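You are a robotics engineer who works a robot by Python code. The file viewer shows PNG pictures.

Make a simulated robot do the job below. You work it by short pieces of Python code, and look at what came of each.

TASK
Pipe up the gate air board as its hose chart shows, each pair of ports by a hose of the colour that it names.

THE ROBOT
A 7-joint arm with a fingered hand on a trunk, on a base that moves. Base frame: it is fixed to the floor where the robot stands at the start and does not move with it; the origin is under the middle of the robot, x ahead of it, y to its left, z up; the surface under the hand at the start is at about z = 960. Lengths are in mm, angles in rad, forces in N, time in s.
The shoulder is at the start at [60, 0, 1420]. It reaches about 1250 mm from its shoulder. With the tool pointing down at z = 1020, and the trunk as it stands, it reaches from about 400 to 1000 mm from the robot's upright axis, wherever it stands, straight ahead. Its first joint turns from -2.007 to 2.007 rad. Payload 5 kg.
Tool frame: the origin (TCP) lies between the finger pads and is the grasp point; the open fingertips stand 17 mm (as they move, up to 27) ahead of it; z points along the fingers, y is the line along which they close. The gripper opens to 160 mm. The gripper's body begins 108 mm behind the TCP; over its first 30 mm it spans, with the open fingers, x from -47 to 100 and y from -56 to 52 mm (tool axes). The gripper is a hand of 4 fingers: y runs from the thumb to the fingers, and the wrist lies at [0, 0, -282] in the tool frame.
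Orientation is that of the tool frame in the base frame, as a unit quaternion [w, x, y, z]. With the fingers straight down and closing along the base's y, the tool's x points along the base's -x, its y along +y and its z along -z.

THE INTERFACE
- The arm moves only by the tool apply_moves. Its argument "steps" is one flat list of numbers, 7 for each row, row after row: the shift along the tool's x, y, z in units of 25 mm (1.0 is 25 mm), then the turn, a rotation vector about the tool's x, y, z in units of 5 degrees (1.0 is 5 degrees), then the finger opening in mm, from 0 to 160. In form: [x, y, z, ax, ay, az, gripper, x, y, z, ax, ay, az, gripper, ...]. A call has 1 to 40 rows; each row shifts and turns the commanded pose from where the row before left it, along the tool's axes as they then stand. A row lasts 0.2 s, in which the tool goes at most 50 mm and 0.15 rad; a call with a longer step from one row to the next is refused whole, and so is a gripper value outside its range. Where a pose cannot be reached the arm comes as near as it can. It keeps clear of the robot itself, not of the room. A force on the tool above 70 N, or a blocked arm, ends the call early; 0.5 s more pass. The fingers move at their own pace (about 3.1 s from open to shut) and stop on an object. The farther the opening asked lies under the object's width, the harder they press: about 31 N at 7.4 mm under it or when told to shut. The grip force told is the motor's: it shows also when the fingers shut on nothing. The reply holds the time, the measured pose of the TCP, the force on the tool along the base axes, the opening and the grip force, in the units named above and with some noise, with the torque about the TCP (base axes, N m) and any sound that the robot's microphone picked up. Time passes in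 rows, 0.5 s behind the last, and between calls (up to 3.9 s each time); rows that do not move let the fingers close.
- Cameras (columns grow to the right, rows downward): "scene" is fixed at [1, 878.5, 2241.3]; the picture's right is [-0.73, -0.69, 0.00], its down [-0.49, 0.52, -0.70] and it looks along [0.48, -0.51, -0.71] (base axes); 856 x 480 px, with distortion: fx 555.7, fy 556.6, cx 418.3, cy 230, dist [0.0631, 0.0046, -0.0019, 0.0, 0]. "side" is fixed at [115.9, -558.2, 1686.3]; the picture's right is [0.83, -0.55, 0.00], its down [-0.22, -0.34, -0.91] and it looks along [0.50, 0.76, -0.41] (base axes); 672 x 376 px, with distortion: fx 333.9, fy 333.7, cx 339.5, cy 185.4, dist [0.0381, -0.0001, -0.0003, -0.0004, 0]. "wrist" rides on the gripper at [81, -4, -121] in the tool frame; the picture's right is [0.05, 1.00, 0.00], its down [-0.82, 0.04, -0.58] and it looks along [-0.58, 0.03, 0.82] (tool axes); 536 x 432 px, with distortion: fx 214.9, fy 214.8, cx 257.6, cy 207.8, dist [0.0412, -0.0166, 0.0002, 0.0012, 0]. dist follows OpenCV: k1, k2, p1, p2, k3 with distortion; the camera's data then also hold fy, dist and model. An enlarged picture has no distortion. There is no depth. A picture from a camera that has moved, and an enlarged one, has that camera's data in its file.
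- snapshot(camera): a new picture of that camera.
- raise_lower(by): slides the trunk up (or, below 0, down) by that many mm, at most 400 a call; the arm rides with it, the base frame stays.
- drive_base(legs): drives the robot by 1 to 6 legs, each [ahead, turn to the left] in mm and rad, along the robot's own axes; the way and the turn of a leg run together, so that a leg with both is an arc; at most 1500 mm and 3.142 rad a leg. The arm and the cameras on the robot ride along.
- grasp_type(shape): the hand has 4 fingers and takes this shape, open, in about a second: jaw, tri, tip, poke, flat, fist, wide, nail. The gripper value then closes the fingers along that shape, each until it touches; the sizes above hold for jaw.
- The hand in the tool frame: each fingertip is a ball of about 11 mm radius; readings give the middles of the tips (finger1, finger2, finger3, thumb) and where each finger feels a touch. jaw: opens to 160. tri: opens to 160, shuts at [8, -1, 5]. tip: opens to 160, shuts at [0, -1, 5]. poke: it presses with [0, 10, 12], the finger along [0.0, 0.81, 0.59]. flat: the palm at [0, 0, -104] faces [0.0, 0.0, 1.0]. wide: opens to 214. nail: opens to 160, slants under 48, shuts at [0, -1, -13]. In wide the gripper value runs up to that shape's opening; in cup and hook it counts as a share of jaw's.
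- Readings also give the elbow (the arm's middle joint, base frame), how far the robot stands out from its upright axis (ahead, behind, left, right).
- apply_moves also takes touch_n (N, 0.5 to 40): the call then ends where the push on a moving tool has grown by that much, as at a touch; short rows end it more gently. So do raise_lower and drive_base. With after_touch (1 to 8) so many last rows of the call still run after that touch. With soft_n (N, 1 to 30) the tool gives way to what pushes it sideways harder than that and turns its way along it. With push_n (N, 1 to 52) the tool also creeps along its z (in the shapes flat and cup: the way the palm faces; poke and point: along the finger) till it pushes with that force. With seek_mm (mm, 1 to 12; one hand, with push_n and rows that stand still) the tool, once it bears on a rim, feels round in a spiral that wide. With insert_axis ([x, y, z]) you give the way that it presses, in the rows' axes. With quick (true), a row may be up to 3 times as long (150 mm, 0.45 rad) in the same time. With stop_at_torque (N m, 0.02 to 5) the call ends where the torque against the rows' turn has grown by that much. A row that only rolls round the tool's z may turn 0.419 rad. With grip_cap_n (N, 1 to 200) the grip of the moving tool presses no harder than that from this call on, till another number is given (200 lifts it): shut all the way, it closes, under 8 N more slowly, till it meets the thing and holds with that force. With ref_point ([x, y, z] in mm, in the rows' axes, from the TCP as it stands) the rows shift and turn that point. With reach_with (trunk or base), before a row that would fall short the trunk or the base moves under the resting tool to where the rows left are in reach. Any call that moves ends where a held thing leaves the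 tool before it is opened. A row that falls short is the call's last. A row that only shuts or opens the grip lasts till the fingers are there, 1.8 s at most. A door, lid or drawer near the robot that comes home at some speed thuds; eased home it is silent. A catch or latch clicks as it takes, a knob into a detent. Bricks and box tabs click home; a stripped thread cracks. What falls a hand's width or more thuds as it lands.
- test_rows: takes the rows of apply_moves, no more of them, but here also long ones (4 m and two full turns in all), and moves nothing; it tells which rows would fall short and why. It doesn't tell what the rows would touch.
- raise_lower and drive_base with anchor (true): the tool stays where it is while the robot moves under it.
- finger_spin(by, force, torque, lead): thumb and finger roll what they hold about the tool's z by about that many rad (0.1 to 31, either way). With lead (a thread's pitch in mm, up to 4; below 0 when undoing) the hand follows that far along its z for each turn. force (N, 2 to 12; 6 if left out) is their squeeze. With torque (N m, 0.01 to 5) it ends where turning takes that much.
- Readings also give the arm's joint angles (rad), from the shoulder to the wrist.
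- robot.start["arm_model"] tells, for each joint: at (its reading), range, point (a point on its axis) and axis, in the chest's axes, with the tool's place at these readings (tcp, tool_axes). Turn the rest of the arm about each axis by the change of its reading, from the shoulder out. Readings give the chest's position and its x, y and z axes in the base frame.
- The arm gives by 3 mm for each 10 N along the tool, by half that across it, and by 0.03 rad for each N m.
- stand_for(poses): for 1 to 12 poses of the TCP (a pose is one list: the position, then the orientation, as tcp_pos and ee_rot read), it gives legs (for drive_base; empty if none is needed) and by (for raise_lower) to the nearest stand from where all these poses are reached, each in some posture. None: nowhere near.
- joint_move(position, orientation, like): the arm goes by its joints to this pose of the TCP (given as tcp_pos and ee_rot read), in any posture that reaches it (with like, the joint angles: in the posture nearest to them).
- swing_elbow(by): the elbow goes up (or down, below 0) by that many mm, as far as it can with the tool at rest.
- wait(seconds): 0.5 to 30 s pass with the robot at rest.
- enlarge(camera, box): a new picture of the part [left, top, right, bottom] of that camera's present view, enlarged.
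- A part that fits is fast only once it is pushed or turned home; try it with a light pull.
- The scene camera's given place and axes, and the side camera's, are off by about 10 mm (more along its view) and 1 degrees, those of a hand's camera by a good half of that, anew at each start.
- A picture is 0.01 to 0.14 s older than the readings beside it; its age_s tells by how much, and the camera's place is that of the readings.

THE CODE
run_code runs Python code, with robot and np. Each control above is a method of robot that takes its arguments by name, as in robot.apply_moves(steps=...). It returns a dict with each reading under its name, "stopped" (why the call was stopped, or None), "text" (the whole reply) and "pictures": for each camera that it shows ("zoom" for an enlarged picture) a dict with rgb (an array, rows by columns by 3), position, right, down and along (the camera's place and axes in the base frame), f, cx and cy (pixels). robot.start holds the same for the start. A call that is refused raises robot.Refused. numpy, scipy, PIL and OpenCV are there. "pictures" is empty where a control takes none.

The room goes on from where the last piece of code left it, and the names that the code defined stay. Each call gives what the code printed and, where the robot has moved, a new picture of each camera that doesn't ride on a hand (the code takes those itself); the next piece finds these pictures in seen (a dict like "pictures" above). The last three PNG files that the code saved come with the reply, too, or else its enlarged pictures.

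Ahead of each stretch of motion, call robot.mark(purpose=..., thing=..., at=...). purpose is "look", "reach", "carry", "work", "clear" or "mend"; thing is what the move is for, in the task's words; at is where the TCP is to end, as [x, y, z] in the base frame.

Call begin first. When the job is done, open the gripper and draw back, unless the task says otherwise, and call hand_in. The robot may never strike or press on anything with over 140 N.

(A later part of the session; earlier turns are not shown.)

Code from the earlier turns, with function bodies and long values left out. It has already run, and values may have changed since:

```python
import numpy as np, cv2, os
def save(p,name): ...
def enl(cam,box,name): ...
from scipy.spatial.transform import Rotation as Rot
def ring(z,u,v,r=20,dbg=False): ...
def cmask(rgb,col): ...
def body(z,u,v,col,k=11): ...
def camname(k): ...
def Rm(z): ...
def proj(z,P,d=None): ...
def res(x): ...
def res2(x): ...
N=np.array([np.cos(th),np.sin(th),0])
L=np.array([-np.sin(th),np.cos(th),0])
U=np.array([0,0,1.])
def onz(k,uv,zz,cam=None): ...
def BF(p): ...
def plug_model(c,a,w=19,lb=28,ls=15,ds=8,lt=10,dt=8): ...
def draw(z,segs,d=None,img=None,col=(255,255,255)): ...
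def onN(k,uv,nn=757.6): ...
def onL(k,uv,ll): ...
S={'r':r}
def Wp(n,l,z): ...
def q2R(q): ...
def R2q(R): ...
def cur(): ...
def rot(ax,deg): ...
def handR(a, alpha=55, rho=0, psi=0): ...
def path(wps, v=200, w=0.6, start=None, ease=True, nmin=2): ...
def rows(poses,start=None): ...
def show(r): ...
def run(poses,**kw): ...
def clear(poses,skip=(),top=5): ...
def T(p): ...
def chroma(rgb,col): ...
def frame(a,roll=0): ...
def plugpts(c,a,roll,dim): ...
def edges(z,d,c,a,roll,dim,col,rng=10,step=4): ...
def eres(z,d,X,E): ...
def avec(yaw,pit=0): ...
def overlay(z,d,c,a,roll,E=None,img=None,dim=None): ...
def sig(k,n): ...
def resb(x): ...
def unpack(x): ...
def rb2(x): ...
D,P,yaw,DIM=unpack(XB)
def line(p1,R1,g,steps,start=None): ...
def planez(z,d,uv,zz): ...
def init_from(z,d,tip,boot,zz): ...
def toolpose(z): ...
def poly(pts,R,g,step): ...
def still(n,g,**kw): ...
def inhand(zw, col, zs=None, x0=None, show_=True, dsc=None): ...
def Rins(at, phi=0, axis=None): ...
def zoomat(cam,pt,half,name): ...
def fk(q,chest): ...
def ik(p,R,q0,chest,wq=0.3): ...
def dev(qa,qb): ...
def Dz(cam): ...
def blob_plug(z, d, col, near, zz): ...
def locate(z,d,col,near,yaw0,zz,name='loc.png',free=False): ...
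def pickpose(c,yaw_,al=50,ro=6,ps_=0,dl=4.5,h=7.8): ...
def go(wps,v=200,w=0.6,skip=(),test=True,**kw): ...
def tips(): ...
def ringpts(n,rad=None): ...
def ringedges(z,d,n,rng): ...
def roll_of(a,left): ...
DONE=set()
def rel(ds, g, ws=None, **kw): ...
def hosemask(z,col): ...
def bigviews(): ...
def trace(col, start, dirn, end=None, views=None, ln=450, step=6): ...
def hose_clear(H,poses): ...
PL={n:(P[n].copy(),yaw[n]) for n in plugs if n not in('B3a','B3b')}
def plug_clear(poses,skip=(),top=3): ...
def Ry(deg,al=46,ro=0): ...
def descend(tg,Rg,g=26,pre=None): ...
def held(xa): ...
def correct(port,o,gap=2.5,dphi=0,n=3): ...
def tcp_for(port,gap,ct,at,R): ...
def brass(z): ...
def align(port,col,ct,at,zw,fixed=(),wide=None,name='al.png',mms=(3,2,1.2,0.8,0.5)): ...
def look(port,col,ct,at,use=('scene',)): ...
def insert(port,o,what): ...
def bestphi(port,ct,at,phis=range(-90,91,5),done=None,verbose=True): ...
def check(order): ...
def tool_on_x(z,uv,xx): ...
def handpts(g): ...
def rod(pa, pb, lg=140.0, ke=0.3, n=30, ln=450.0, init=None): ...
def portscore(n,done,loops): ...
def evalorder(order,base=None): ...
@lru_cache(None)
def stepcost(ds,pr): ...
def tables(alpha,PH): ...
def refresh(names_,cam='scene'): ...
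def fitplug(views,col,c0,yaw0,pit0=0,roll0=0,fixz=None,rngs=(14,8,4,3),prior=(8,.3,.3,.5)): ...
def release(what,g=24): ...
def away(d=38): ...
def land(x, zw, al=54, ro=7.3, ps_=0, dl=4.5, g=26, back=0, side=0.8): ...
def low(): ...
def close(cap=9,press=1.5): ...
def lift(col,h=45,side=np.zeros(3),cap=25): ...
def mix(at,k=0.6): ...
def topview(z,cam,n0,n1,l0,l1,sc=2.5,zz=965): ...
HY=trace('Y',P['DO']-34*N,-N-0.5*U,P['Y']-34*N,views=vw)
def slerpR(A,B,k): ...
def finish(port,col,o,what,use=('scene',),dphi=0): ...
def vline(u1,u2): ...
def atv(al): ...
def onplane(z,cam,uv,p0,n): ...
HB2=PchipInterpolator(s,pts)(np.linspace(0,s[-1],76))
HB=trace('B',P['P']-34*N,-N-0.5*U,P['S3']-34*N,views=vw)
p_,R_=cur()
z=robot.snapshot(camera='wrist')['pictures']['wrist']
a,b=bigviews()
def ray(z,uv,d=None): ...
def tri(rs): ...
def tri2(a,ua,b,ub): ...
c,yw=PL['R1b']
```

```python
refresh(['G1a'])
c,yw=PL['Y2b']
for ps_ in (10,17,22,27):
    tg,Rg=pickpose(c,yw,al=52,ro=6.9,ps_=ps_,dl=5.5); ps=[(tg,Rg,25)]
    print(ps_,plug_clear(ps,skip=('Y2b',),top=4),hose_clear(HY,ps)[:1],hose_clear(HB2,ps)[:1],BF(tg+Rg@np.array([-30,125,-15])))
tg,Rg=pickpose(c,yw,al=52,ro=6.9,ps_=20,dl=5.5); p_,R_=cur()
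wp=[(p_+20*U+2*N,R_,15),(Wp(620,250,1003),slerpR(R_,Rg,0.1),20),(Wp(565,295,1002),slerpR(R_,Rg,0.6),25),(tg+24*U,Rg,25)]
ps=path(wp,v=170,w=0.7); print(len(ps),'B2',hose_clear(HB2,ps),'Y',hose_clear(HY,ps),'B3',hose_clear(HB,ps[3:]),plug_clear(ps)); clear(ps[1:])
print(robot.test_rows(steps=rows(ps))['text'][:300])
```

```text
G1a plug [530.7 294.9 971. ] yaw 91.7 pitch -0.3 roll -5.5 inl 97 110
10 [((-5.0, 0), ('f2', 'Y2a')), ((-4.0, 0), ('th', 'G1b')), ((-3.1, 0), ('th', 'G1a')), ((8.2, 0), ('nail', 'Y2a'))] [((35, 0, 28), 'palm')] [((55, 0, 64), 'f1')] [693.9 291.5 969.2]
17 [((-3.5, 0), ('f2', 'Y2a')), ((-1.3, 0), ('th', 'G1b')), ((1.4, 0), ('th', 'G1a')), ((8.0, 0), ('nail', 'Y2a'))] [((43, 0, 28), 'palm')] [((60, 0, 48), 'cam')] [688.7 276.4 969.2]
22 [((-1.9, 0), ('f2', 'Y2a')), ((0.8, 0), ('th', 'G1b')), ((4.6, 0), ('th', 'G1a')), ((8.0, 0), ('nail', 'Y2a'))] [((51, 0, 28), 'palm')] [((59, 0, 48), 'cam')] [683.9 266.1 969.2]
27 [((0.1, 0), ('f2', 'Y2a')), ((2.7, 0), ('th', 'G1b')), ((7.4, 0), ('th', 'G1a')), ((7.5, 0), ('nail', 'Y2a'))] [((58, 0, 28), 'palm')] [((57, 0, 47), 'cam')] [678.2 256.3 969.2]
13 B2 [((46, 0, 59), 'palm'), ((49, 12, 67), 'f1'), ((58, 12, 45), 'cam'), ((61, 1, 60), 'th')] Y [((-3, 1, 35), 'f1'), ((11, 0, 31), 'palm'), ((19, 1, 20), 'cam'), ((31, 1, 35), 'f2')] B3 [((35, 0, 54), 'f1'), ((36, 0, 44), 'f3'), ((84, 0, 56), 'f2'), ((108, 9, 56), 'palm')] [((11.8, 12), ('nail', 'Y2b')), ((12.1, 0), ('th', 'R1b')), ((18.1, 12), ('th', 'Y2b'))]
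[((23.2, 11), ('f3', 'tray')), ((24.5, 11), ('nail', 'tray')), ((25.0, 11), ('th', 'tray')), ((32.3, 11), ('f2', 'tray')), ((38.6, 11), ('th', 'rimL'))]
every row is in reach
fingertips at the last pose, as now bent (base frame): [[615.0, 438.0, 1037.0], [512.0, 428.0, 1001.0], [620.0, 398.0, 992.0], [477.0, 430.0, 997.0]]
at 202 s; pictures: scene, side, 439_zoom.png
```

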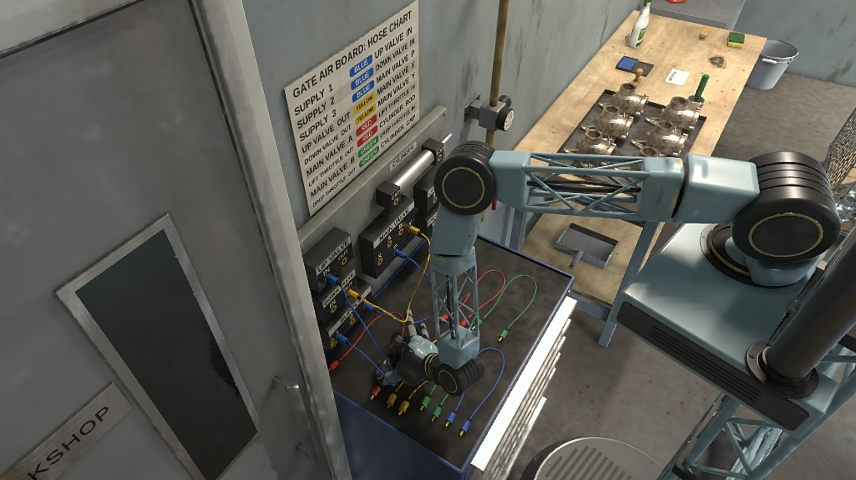

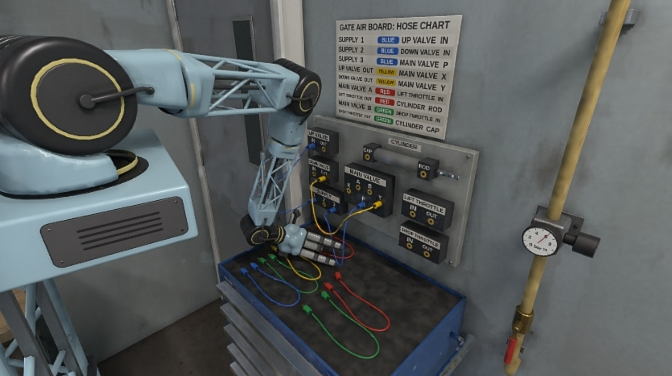

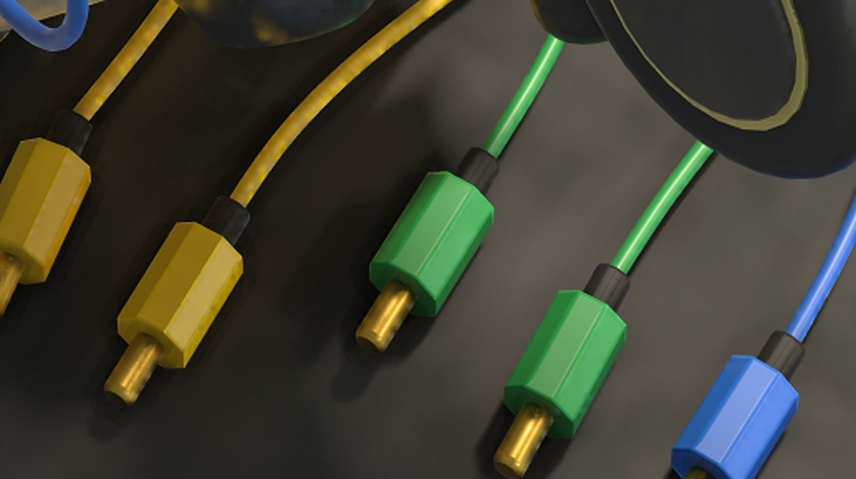

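```python
tg,Rg=pickpose(c,yw,al=52,ro=6.9,ps_=23,dl=5.5)
robot.mark(purpose='reach',thing='yellow hose plug',at=tg.round().tolist())
wp=[(p_+18*U,R_,15),(Wp(620,248,1000),slerpR(R_,Rg,0.1),20),(Wp(565,295,1002),slerpR(R_,Rg,0.6),26),(tg+24*U,Rg,26)]
go(wp,v=170,w=0.7)
zw=enl('wrist',[170,125,360,275],'zw'); x=locate(zw,D['wrist'],'Y',c,yw,970.5)
a,b=bigviews(); save(a,'a.png')
```

```text
[((12.2, 0), ('th', 'tray')), ((13.1, 0), ('nail', 'tray')), ((14.0, 0), ('f3', 'tray'))]
t 206.2 stop None tcpBF [575.1 333.6 992.8] F [ 0.3 -0.5  0.1] w 24.7 gf 0.0 q [-0.58  1.48 -0.05  1.88 -0.7  -1.1   1.28]
   fingertips: [[30.1, 121.4, -11.7], [0.6, 22.9, -12.8], [-29.8, 123.8, -13.9], [0.4, -25.3, -13.7]]
   joints allow a turn about the tool's z of: [3.142, -2.269]
   err [ 0.7 -1.3  0.3] [-0.3  -0.28  0.27]
plug [568.5 333.6 970.6] yaw 93.4 pitch -0.0 roll 3.8 inl 70 73
at 206 s; pictures: scene, side, zw.png, loc.png, a.png
```

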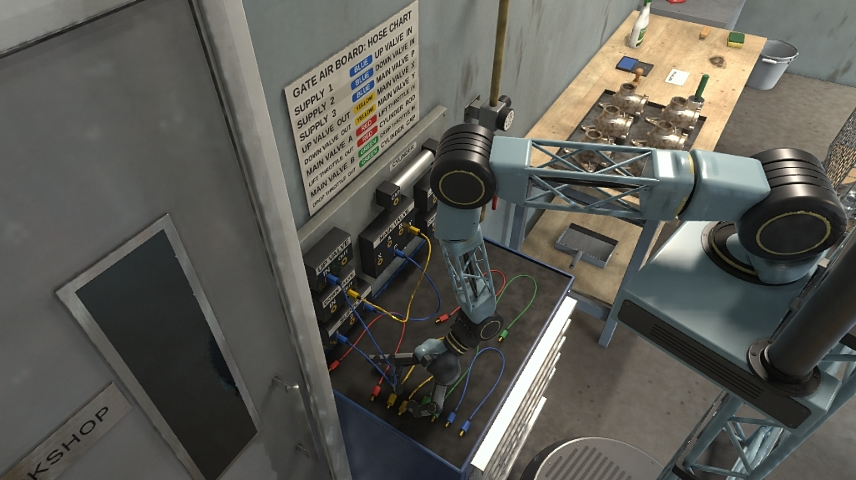

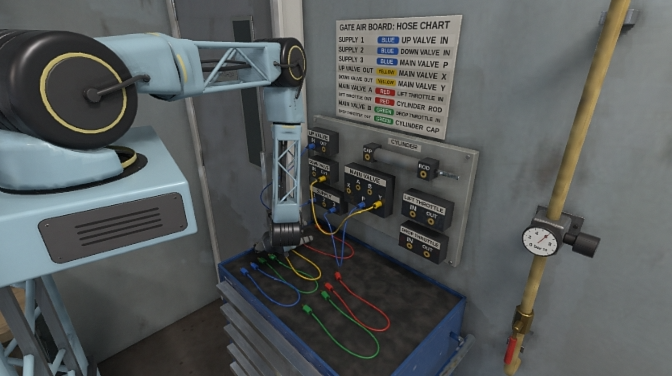

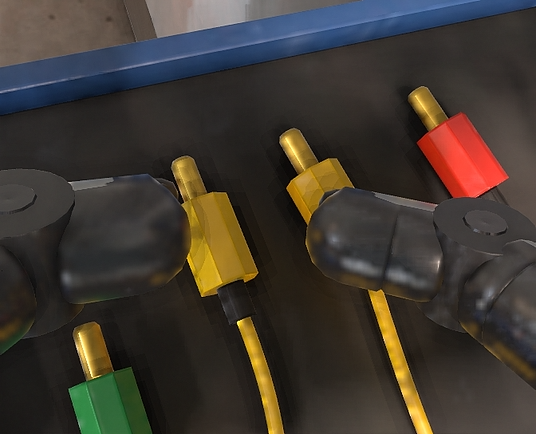

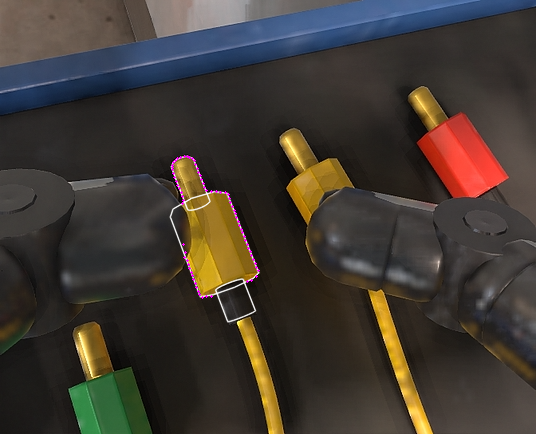

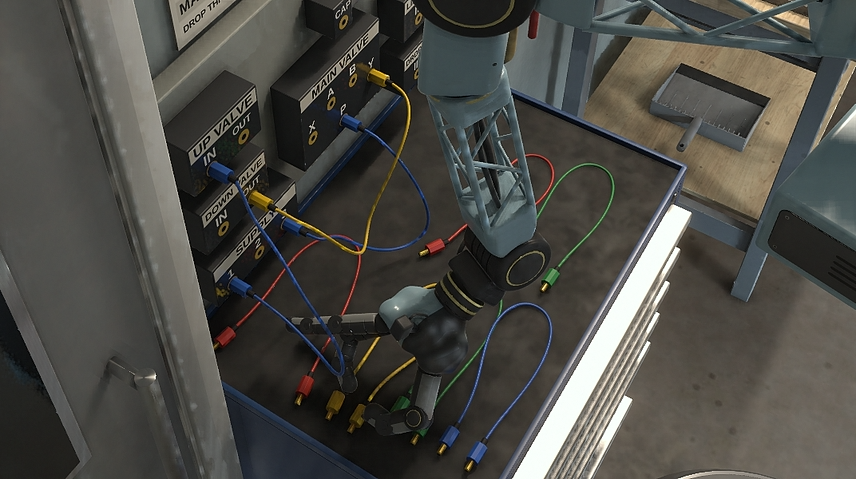

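```python
land(x,zw,al=52,ro=6.9,ps_=23,dl=5.5,side=3.0)
print(low())
if low()<978:
    r=rel([-1.5*U,0*U,0*U,0*U],[S['g'],3.5,3.5,3.5],grip_cap_n=9); tips(); del PL['Y2b']
zw=enl('wrist',[170,125,360,275],'zw')
```

```text
shift [-1.2  3.5  0. ] h 23.4 turn 0.0
t 208.7 stop stopped in row 9: the force on the tool changed by as much as was asked; the commanded pose now lies on the row's line, as far along as the tool got tcpBF [572.5 336.3 967.6] F [ 0.7 -0.   2.6] w 26.0 gf 0.1 q [-0.58  1.52 -0.04  1.83 -0.69 -1.1   1.27]
   fingertips: [[30.1, 121.4, -11.7], [0.6, 22.9, -12.8], [-29.8, 123.8, -13.9], [0.6, -25.9, -15.3]]
   touch: [-, -, [-37.7, 123.8, -8.7], [-8.2, -27.7, -1.8]]
   joints allow a turn about the tool's z of: [2.967, -1.92]
   stopped in row 9: the force on the tool changed by as much as was asked; the commanded pose now lies on the row's line, as far along as the tool got
tips [[685.4, 306.6, 1014.0], [589.7, 320.0, 978.9], [680.4, 267.3, 969.0], [543.2, 334.3, 974.1]]
976.4739995441682
t 210.7 stop None tcpBF [574.3 336.4 968.5] F [ 0.7 -1.   5.9] w 9.3 gf 9.3 q [-0.58  1.53 -0.04  1.84 -0.66 -1.1   1.25]
   mean force: [2.03, -1.74, 6.52]
   fingertips: [[29.8, 104.9, 0.1], [-0.7, 12.8, -12.8], [-29.7, 119.3, -9.1], [-0.3, -20.2, -13.9]]
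   touch: [-, [-1.9, 5.8, -6.8], [-36.5, 117.3, -3.4], [-3.0, -10.3, -6.2]]
   joints allow a turn about the tool's z of: [2.967, -1.92]
tips [[674.9, 320.1, 1007.1], [581.6, 322.6, 977.7], [679.2, 271.8, 968.6], [550.6, 333.1, 973.8]]
at 211 s; pictures: scene, side, zw.png
```

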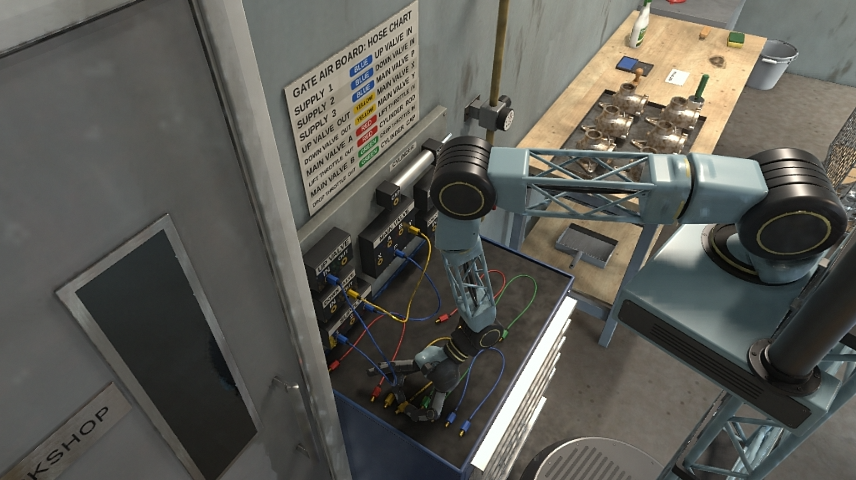

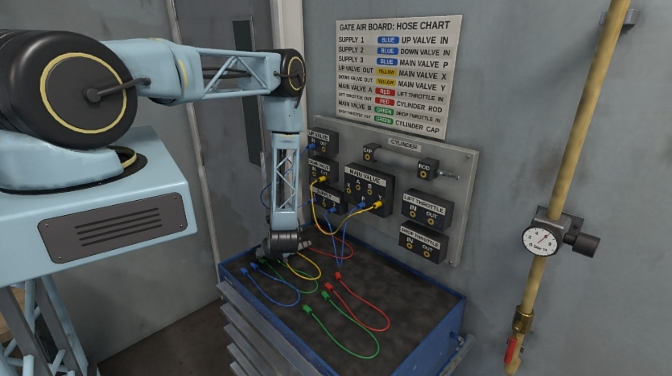

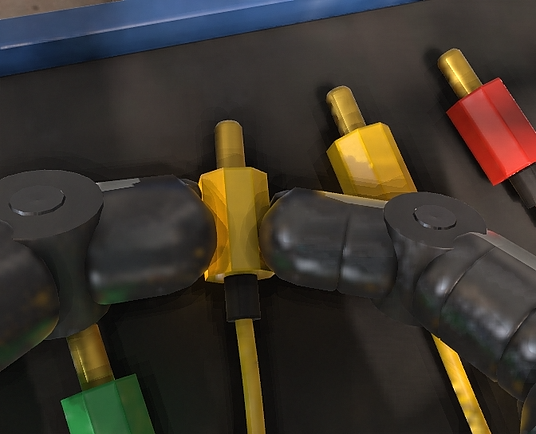

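```python
def lift(col,h=45,side=np.zeros(3),cap=25,g=0):
    r=rel([7*U,0.35*(h-7)*U+0.1*side,0.35*(h-7)*U+0.3*side,0.2*(h-7)*U+0.38*side,0.1*(h-7)*U+0.22*side],g,grip_cap_n=cap)
    if r['stopped']: raise RuntimeError('stopped')
    zw=enl('wrist',[205,160,305,240],'zw'); os.remove('zw.png'); al=np.radians(46)
    return inhand(zw,col,x0=(np.array([-0.5,-1.6,-2.5]),np.array([np.cos(al),0,np.sin(al)])))
robot.mark(purpose='carry',thing='yellow hose plug to MAIN VALVE X',at=(P['X']-30*N).round().tolist())
ct,at=lift('Y',55,-25*N-25*L,g=3.5)
am=mix(at,0.5); bestphi('X',ct,am,phis=range(-90,-50,3))
```

```text
t 213.1 stop None tcpBF [ 550.9  308.7 1021.1] F [0.1 0.1 0.1] w 7.2 gf 7.2 q [-0.55  1.42 -0.05  2.01 -0.7  -1.16  1.23]
   fingertips: [[29.0, 94.7, 5.3], [0.2, 13.1, -11.7], [-30.5, 96.0, 3.3], [0.3, -19.1, -13.1]]
   touch: [-, [-5.0, 5.7, -5.2], -, [-3.0, -10.5, -3.9]]
   joints allow a turn about the tool's z of: [3.316, -2.618]
in hand c [ 0.6 -0.8 -4.5] alpha 45.0 side -5.0 sd [0.  0.1 0.2] [0.1 0.3] off [0. 0. 0.] n 111 0
X -84:-2cam/Y -81:4 -78:10 -75:8 -72:7 -69:7 -66:6 -63:4f2/P -60:1f2/P -57:-0f2/P -54:-2f2/P
at 213 s; pictures: scene, side, ih.png
```

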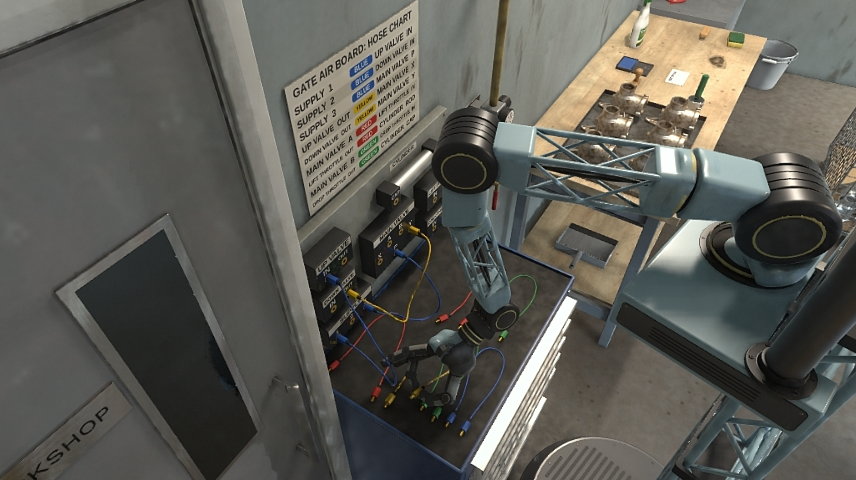

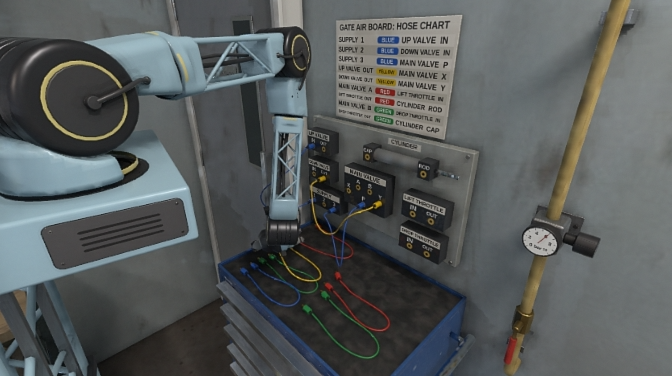

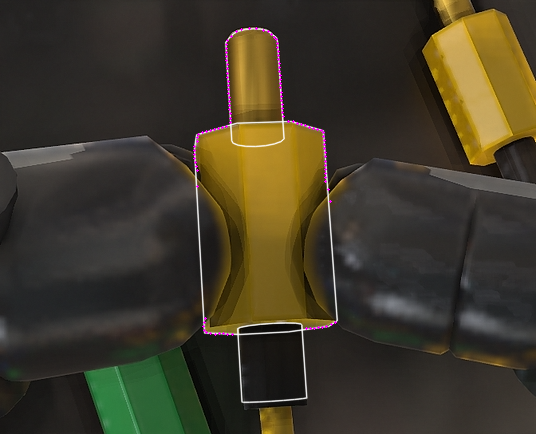

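```python
vw=bigviews()
HY=trace('Y',P['Y']-34*N,-N-0.2*U+0.3*L,P['DO']-34*N,views=vw); os.rename('tr.png','trY.png')
print(np.array([BF(h) for h in HY[::6]]).round().tolist())
phi=-75; am=mix(at,0.4); Ri=Rins(am,phi); pre=tcp_for('X',9,ct,am,Ri); p_,R_=cur()
wp=[(Wp(520,240,1120),slerpR(R_,Ri,0.35),0),(Wp(570,160,1215),slerpR(R_,Ri,0.9),0),(pre-40*N+4*U,Ri,0),(pre,Ri,0)]
ps=path(wp,v=180,w=0.65); print(len(ps),'Y',hose_clear(HY,ps),'B3',hose_clear(HB,ps),'B2',hose_clear(HB2,ps),plug_clear(ps[1:])); clear(ps)
print(robot.test_rows(steps=rows(ps+[(pre+25*N,Ri,0)]))['text'][:300])
```

```text
[[724.0, 9.0, 1207.0], [691.0, 20.0, 1199.0], [677.0, 48.0, 1182.0], [672.0, 74.0, 1158.0], [674.0, 99.0, 1132.0], [678.0, 120.0, 1104.0], [678.0, 141.0, 1076.0], [664.0, 173.0, 1073.0], [659.0, 198.0, 1096.0], [664.0, 219.0, 1125.0], [671.0, 233.0, 1158.0], [684.0, 250.0, 1187.0], [705.0, 266.0, 1211.0]]
19 Y [((-11, 15, 26), 'f1'), ((-4, 18, 9), 'palm'), ((-3, 18, 18), 'f2'), ((-3, 18, 26), 'f3')] B3 [((-6, 16, 11), 'f1'), ((-1, 18, 8), 'f2'), ((17, 18, 11), 'f3'), ((38, 18, 10), 'palm')] B2 [((52, 0, 63), 'f1'), ((90, 0, 57), 'f2'), ((97, 0, 39), 'cam'), ((97, 0, 54), 'nail')] [((24.9, 17), ('cam', 'Y')), ((25.6, 17), ('f1', 'P')), ((29.6, 17), ('f2', 'P'))]
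[((23.7, 18), ('nail', 'MAIN')), ((26.7, 18), ('th', 'MAIN')), ((28.4, 18), ('f2', 'MAIN')), ((34.5, 18), ('cam', 'MAIN')), ((35.6, 18), ('f1', 'MAIN'))]
every row is in reach
fingertips at the last pose, as now bent (base frame): [[735.0, 256.0, 1115.0], [701.0, 279.0, 1193.0], [684.0, 285.0, 1105.0], [701.0, 286.0, 1224.0]]
at 213 s; pictures: scene, side, trY.png
```

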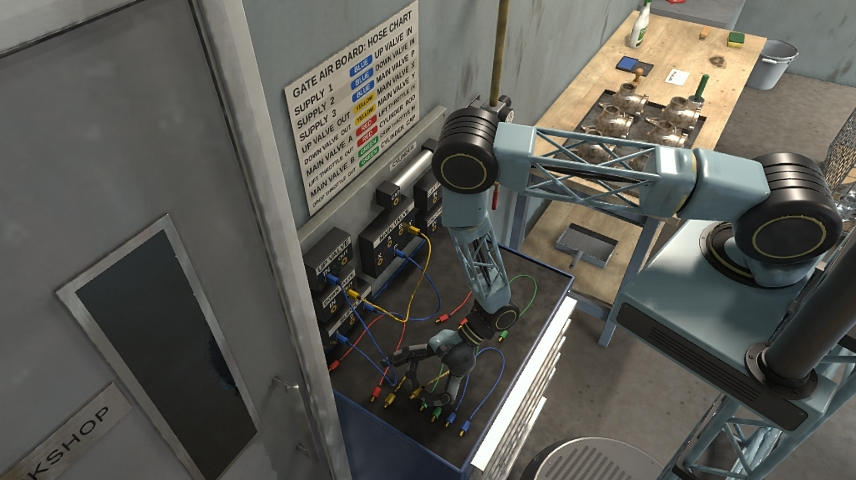

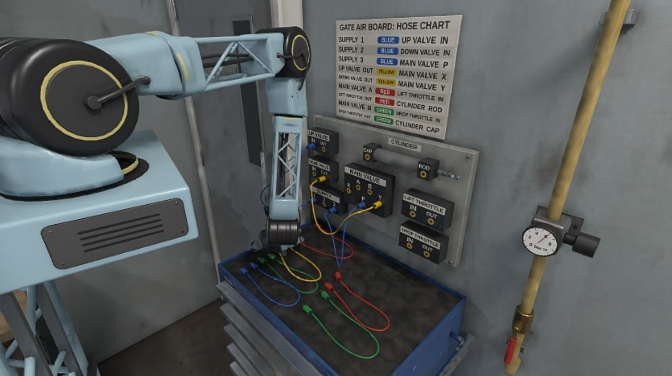

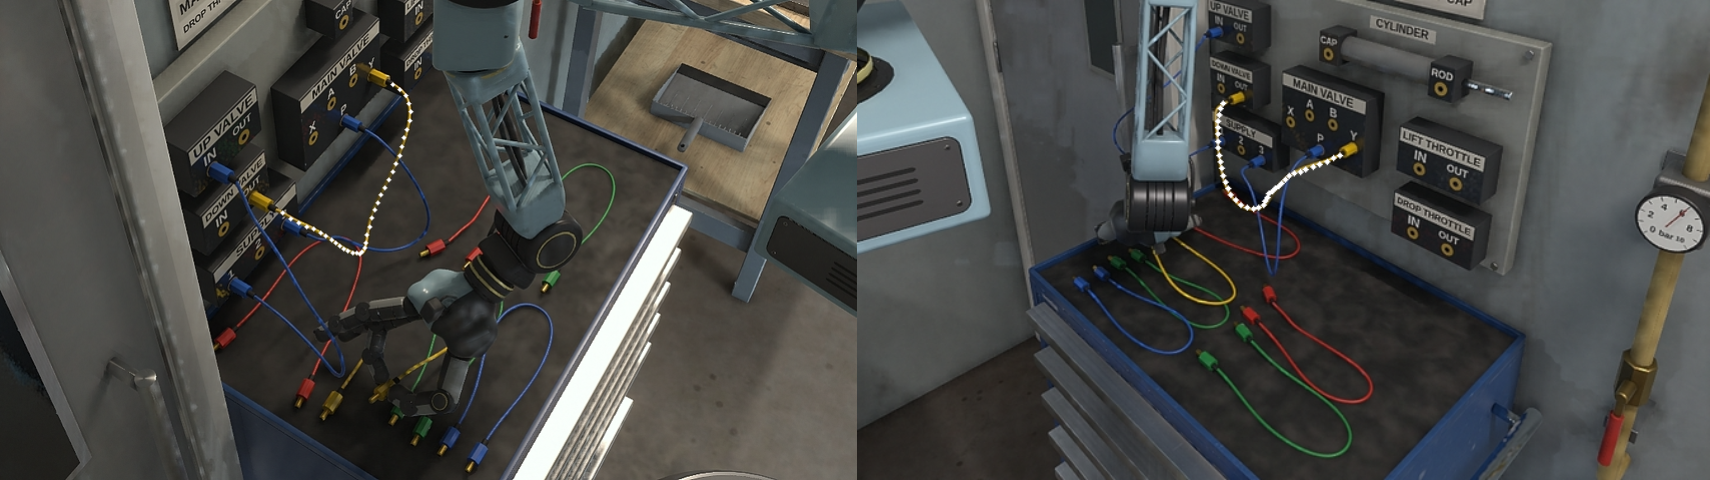

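```python
S['g']=0
go(wp,v=180,w=0.65)
o1,o2=look('X','Y',ct,am,use=('scene',))
a,b=bigviews(); save(a,'a.png')
```

```text
[((23.7, 18), ('nail', 'MAIN')), ((26.7, 18), ('th', 'MAIN')), ((28.4, 18), ('f2', 'MAIN'))]
t 217.4 stop None tcpBF [ 725.4  146.9 1203.8] F [-1.6  0.1 -0.9] w 4.4 gf 24.8 q [ 0.14  1.28  0.26  2.01 -0.96 -1.21  2.74]
   fingertips: [[29.7, 94.8, 4.9], [0.6, 12.4, -11.3], [-29.7, 94.9, 5.0], [0.3, -19.1, -13.1]]
   touch: [-, [-4.3, 5.1, -1.5], -, [-3.7, -10.0, -2.3]]
   joints allow a turn about the tool's z of: [1.047, -5.411]
   err [-2.6  1.3  0.7] [0.11 0.01 0.16]
tip-port [-10.01   4.2    2.02] yaw 0.5 pitch 0.3 board off [ 2.6 -4.7 -3.4] [(80, {'X': 48}), (0, {'X': 48, 'A': 48})]
ray shift 0.7 score 59
tip-port [-10.42   4.41   1.92] yaw 0.4 pitch 0.8 board off [ 3.2 -4.  -3.5] [(79, {'X': 48}), (0, {'X': 48, 'A': 48}), (77, {})]
at 219 s; pictures: scene, side, al.png, a.png
```

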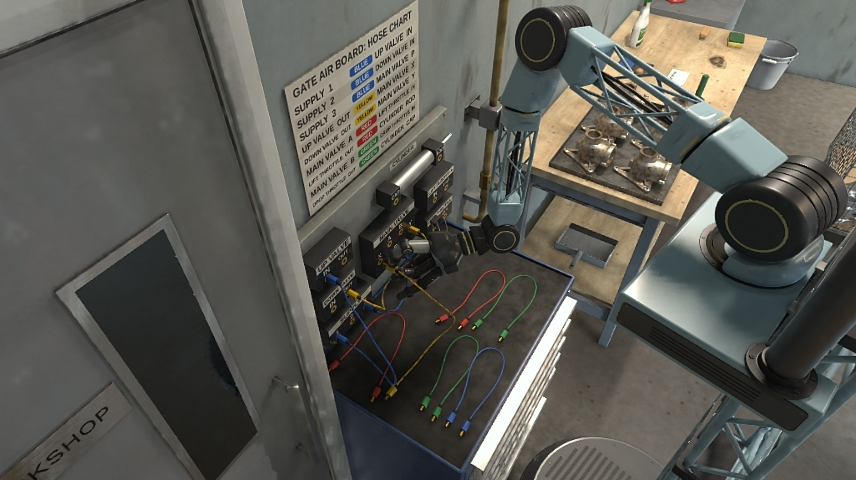

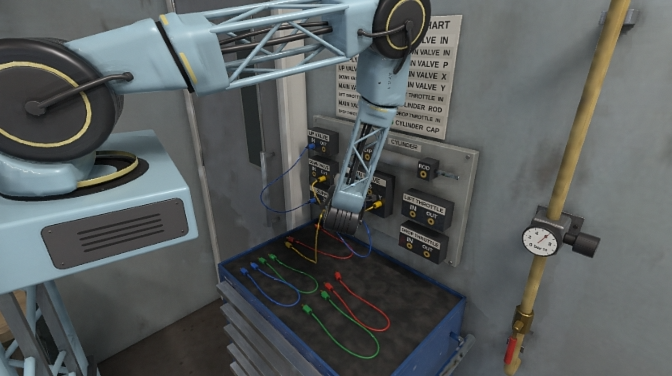

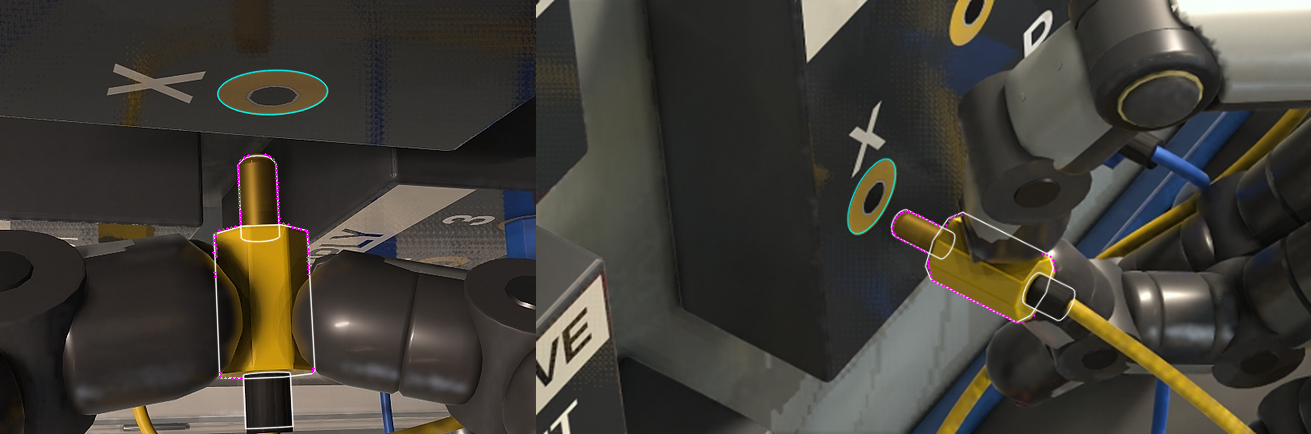

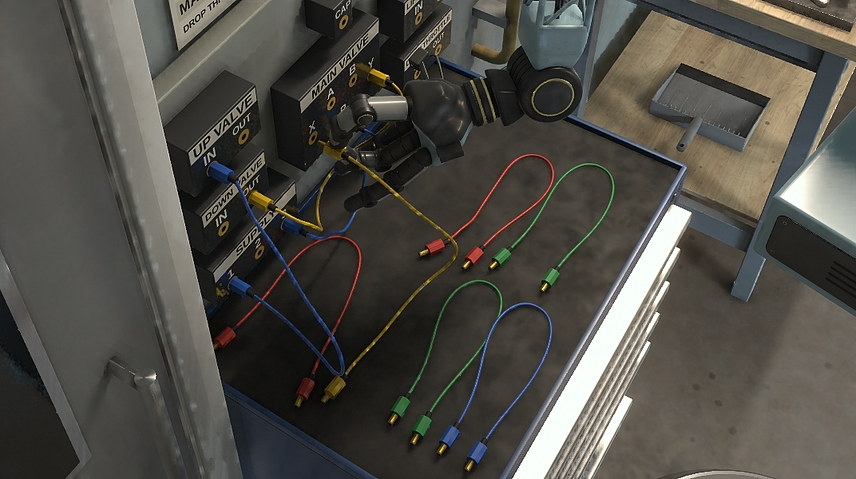

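```python
o1,o2=finish('X','Y',o2,('yellow','MAIN VALVE X'),use=('scene',))
print(DONE)
```

```text
held [-0.1 -1.  -3. ] alpha 43.7 move [ 7.4 -4.4 -1.9] turn 0.0
t 219.7 stop None tcpBF [ 733.3  144.3 1201.7] F [ 0.2 -0.2 -0.8] w 4.4 gf 25.1 q [ 0.13  1.28  0.25  1.99 -0.96 -1.21  2.76]
   fingertips: [[29.7, 94.8, 4.9], [0.6, 12.4, -11.3], [-29.7, 94.9, 5.0], [0.3, -19.1, -13.1]]
   touch: [-, [-4.4, 5.4, -2.2], -, [-3.6, -10.7, -2.1]]
   joints allow a turn about the tool's z of: [0.873, -5.411]
tip-port [-2.51  1.54 -0.87] yaw 0.7 pitch 0.1 board off [ 2.6 -4.2 -3.9] [(82, {'X': 42, 'A': 23}), (0, {'X': 43, 'A': 48})]
ray shift 0.0 score 69
tip-port [-2.75  1.04 -0.71] yaw 0.3 pitch 0.8 board off [ 2.9 -3.7 -3.9] [(80, {'X': 42, 'A': 23}), (0, {'X': 42, 'A': 48}), (77, {})]
t 222.2 stop stopped in row 7: the force on the tool changed by as much as was asked; the commanded pose now lies on the row's line, as far along as the tool got tcpBF [ 741.1  141.7 1202.3] F [-1.4  0.6  0.2] w 3.7 gf 25.3 q [ 0.13  1.28  0.25  1.98 -0.97 -1.2   2.78]
   fingertips: [[29.7, 94.8, 4.9], [0.6, 12.4, -11.3], [-29.7, 94.9, 5.0], [0.3, -19.1, -13.1]]
   touch: [-, [-3.9, 4.5, -1.8], -, [-3.8, -9.3, -2.3]]
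   joints allow a turn about the tool's z of: [0.873, -5.411]
   stopped in row 7: the force on the tool changed by as much as was asked; the commanded pose now lies on the row's line, as far along as the tool got
depth 5.0
t 224.1 stop None tcpBF [ 751.5  142.3 1203.2] F [-14.4   1.3   3.5] w 4.1 gf 24.7 q [ 0.13  1.28  0.26  1.95 -0.97 -1.18  2.8 ]
   fingertips: [[29.7, 94.8, 4.9], [0.6, 12.4, -11.3], [-29.7, 94.9, 5.0], [0.3, -19.1, -13.1]]
   touch: [-, [-4.3, 4.7, -3.0], -, [-2.5, -10.4, -1.0]]
   joints allow a turn about the tool's z of: [0.873, -5.585]
   heard: snap
depth 15.4
SNAP X
{'P', 'Y', 'S1', 'X', 'DO', 'UI', 'S3'}
at 224 s; pictures: scene, side, al.png, zw.png
```

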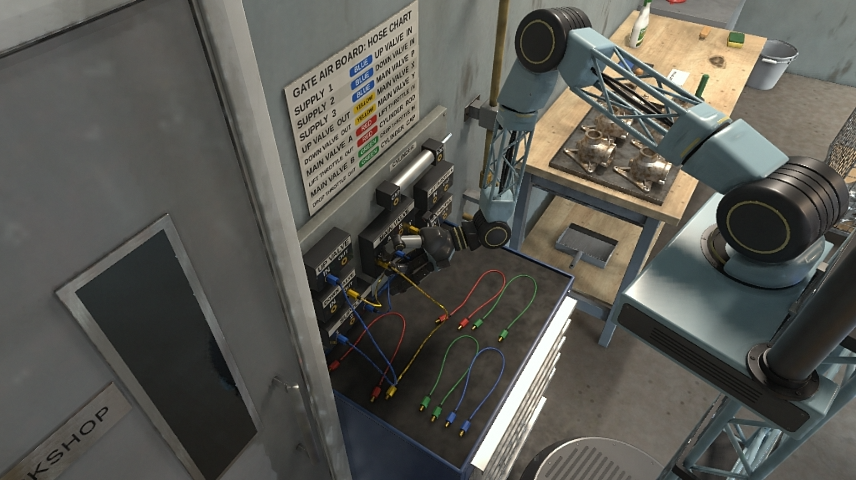

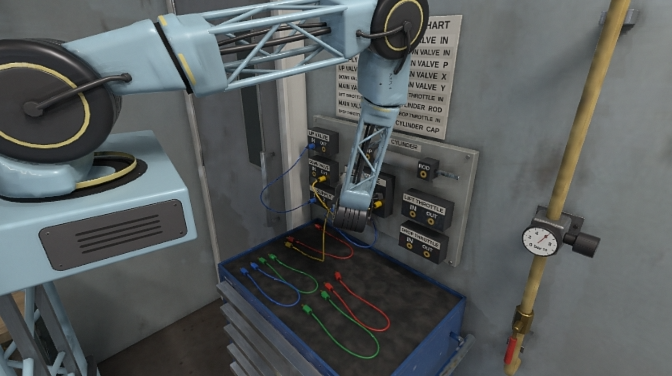

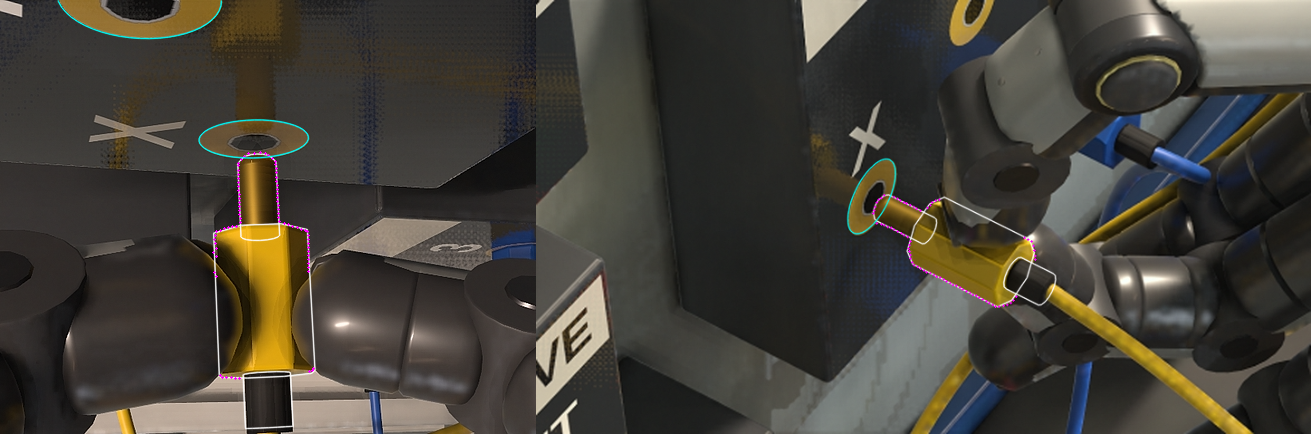

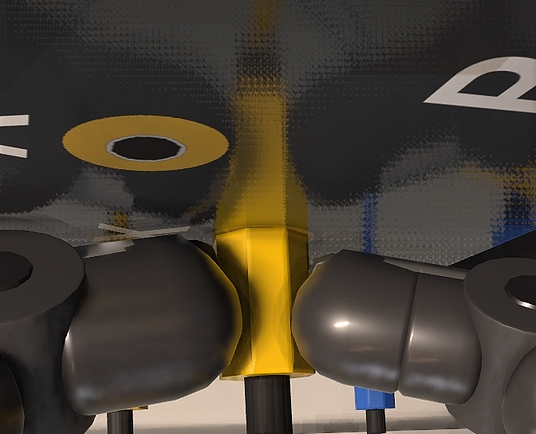

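```python
PL['Y2a']=(Wp(618,316,971),np.radians(90)); refresh(['Y2a','R1b'])
vw=bigviews(); save(vw[0],'a.png')
c,yw=PL['Y2a']
HY2=trace('Y',c-22*avec(yw),-avec(yw),P['X']-34*N,views=vw); print(np.array([BF(h) for h in HY2[::6]]).round().tolist())
for ps_ in (-10,0,10,17,23,30):
    tg,Rg=pickpose(c,yw,al=52,ro=6.9,ps_=ps_,dl=5.5); ps=[(tg,Rg,25)]
    print(ps_,plug_clear(ps,skip=('Y2a',),top=3),hose_clear(HY,ps)[:1],hose_clear(HY2[8:],ps)[:2],BF(tg+Rg@np.array([-30,125,-15])))
```

```text
Y2a plug [618.  316.4 971. ] yaw 93.2 pitch 0.3 roll 4.0 inl 89 112
R1b plug [647.6 339.2 971. ] yaw 100.7 pitch -0.1 roll 4.2 inl 104 110
[[619.0, 294.0, 971.0], [618.0, 260.0, 980.0], [613.0, 227.0, 993.0], [614.0, 193.0, 1004.0], [613.0, 158.0, 1012.0], [606.0, 123.0, 1019.0], [594.0, 97.0, 1038.0], [597.0, 96.0, 1072.0], [613.0, 108.0, 1102.0], [629.0, 122.0, 1131.0], [650.0, 131.0, 1158.0], [676.0, 139.0, 1182.0], [707.0, 142.0, 1199.0]]
-10 [((-1.9, 0), ('f2', 'R1b')), ((8.9, 0), ('nail', 'R1b')), ((12.1, 0), ('th', 'G1a'))] [((-42, 0, 23), 'wr')] [((-39, 0, 48), 'wr'), ((-1, 0, 9), 'palm')] [748.3 320.3 969.2]
0 [((0.6, 0), ('f2', 'R1b')), ((5.4, 0), ('th', 'G1a')), ((8.3, 0), ('nail', 'R1b'))] [((-6, 0, 22), 'wr')] [((-37, 0, 45), 'wr'), ((-1, 0, 9), 'palm')] [747.9 297.6 969.2]
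10 [((1.6, 0), ('th', 'G1a')), ((4.1, 0), ('f2', 'R1b')), ((7.9, 0), ('nail', 'R1b'))] [((10, 0, 49), 'palm')] [((-13, 0, 42), 'wr'), ((0, 0, 8), 'palm')] [743.7 275.3 969.2]
17 [((1.2, 0), ('th', 'G1a')), ((6.4, 0), ('f2', 'R1b')), ((8.5, 0), ('nail', 'R1b'))] [((20, 0, 49), 'palm')] [((7, 0, 10), 'palm'), ((7, 0, 40), 'wr')] [738.4 260.3 969.2]
23 [((1.4, 0), ('th', 'G1a')), ((8.5, 0), ('f2', 'R1b')), ((9.5, 0), ('nail', 'R1b'))] [((29, 0, 49), 'palm')] [((0, 0, 10), 'palm'), ((5, 0, 8), 'f3')] [732.4 248.  969.2]
30 [((5.4, 0), ('th', 'G1a')), ((9.9, 0), ('nail', 'R1b')), ((11.1, 0), ('f2', 'R1b'))] [((41, 0, 49), 'palm')] [((1, 0, 10), 'palm'), ((2, 0, 8), 'f3')] [723.9 234.6 969.2]
at 224 s; pictures: a.png, tr.png
```

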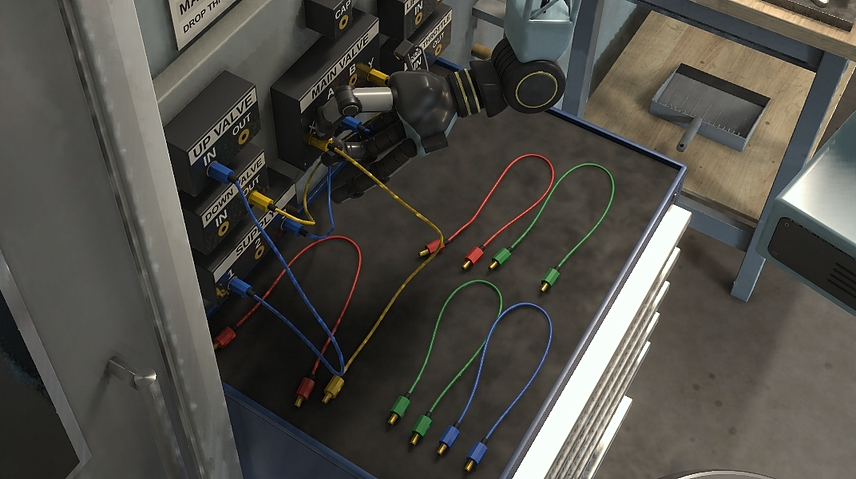

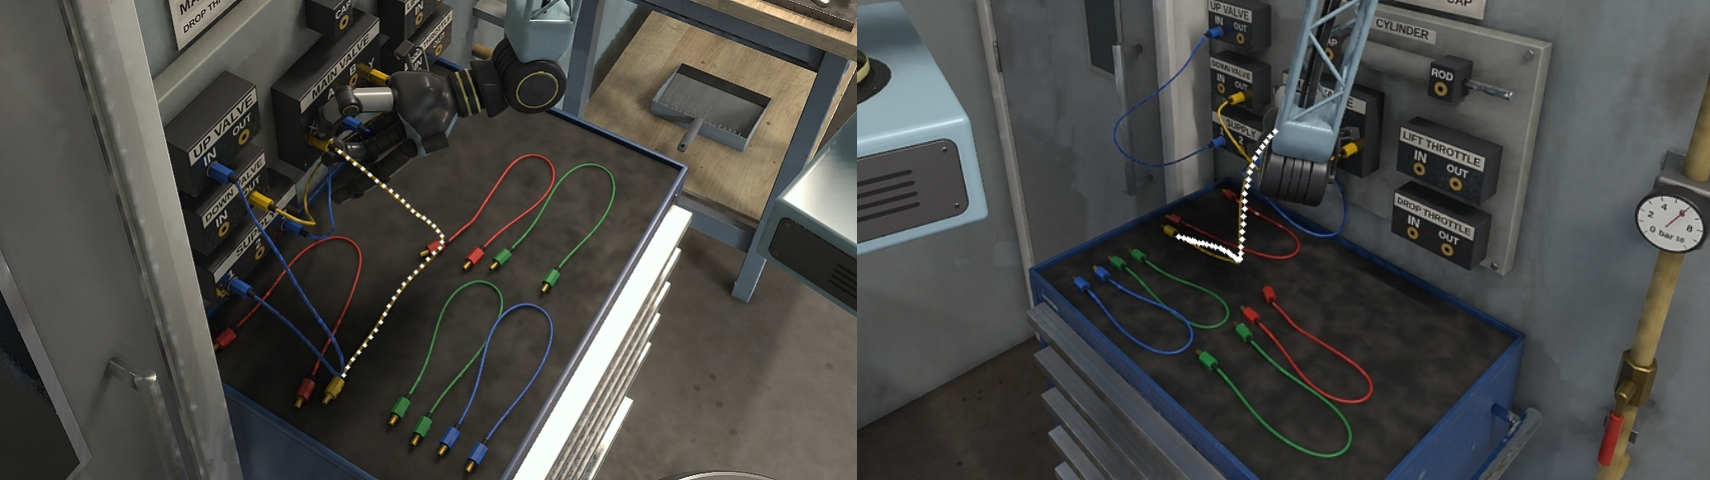

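```python
tg,Rg=pickpose(c,yw,al=52,ro=6.9,ps_=20,dl=5.5); pa,Ra=away(42)
def plan(wp,hs,v=190,w=0.7,skip=(),i0=1):
    ps=path(wp,v=v,w=w); print('rows',len(ps))
    for n,H in hs.items(): print(n,hose_clear(H,ps[i0:])[:2])
    print(plug_clear(ps[i0:],skip=skip)); clear(ps[i0:],top=3)
    print(robot.test_rows(steps=rows(ps))['text'].split('\n')[0][:300]); return ps
wp=[(pa+8*U,Ra,24),(Wp(640,100,1262),Ra,24),(Wp(545,185,1235),slerpR(Ra,Rg,0.5),24),(Wp(520,285,1085),Rg,25),(Wp(585,310,1012),Rg,25),(tg+24*U,Rg,25)]
ps=plan(wp,dict(Y2=HY2,Y1=HY,B2=HB2,B3=HB),skip=('X',))
```

```text
rows 24
Y2 [((13, 13, 55), 'f3'), ((21, 0, 74), 'nail')]
Y1 [((-9, 0, 14), 'f2'), ((-1, 0, 8), 'f1')]
B2 [((52, 19, 69), 'f1'), ((67, 22, 52), 'cam')]
B3 [((-10, 0, 5), 'f2'), ((-7, 0, 14), 'f3')]
[((11.7, 0), ('f2', 'P')), ((11.8, 22), ('nail', 'Y2a')), ((18.1, 22), ('th', 'Y2a'))]
[((23.2, 22), ('f3', 'tray')), ((24.5, 22), ('nail', 'tray')), ((25.0, 22), ('th', 'tray'))]
every row is in reach
at 224 s; pictures: scene, side
```

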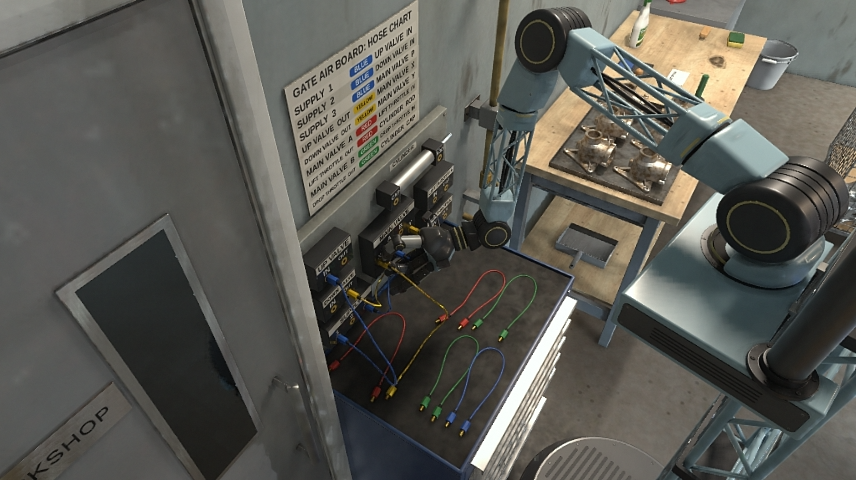

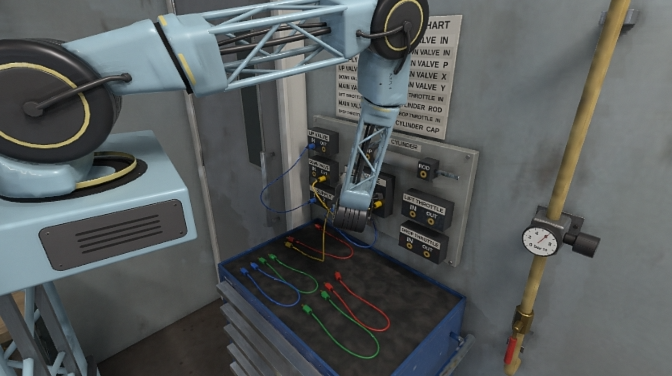

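```python
release('yellow plug in MAIN VALVE X')
pa,Ra=away(42)
go([(pa+8*U,Ra,24),(Wp(625,105,1262),Ra,24)],v=150,w=0.7)
a,b=bigviews(); save(a,'a.png'); save(b,'b.png')
```

```text
t 225.8 stop None tcpBF [ 750.9  141.3 1201.8] F [-0.4 -0.2 -0.2] w 24.8 gf 0.0 q [ 0.13  1.28  0.26  1.96 -0.97 -1.18  2.79]
   fingertips: [[29.8, 129.4, -19.6], [0.5, 23.2, -11.7], [-30.5, 125.2, -15.3], [-0.3, -25.7, -15.1]]
   joints allow a turn about the tool's z of: [0.873, -5.411]
[((7.2, 0), ('nail', 'MAIN')), ((10.2, 0), ('th', 'MAIN')), ((12.8, 0), ('f2', 'MAIN'))]
t 228.0 stop None tcpBF [ 625.5  106.4 1262. ] F [-0.4  0.7  0.5] w 24.3 gf 0.1 q [ 0.23  1.16  0.2   2.29 -1.02 -1.32  2.64]
   fingertips: [[29.7, 125.2, -14.5], [0.5, 23.2, -11.7], [-30.5, 125.2, -15.3], [-0.3, -25.7, -15.1]]
   joints allow a turn about the tool's z of: [1.571, -6.283]
   err [0.5 1.4 0. ] [ 0.06 -0.09  0.11]
at 228 s; pictures: scene, side, a.png, b.png
```

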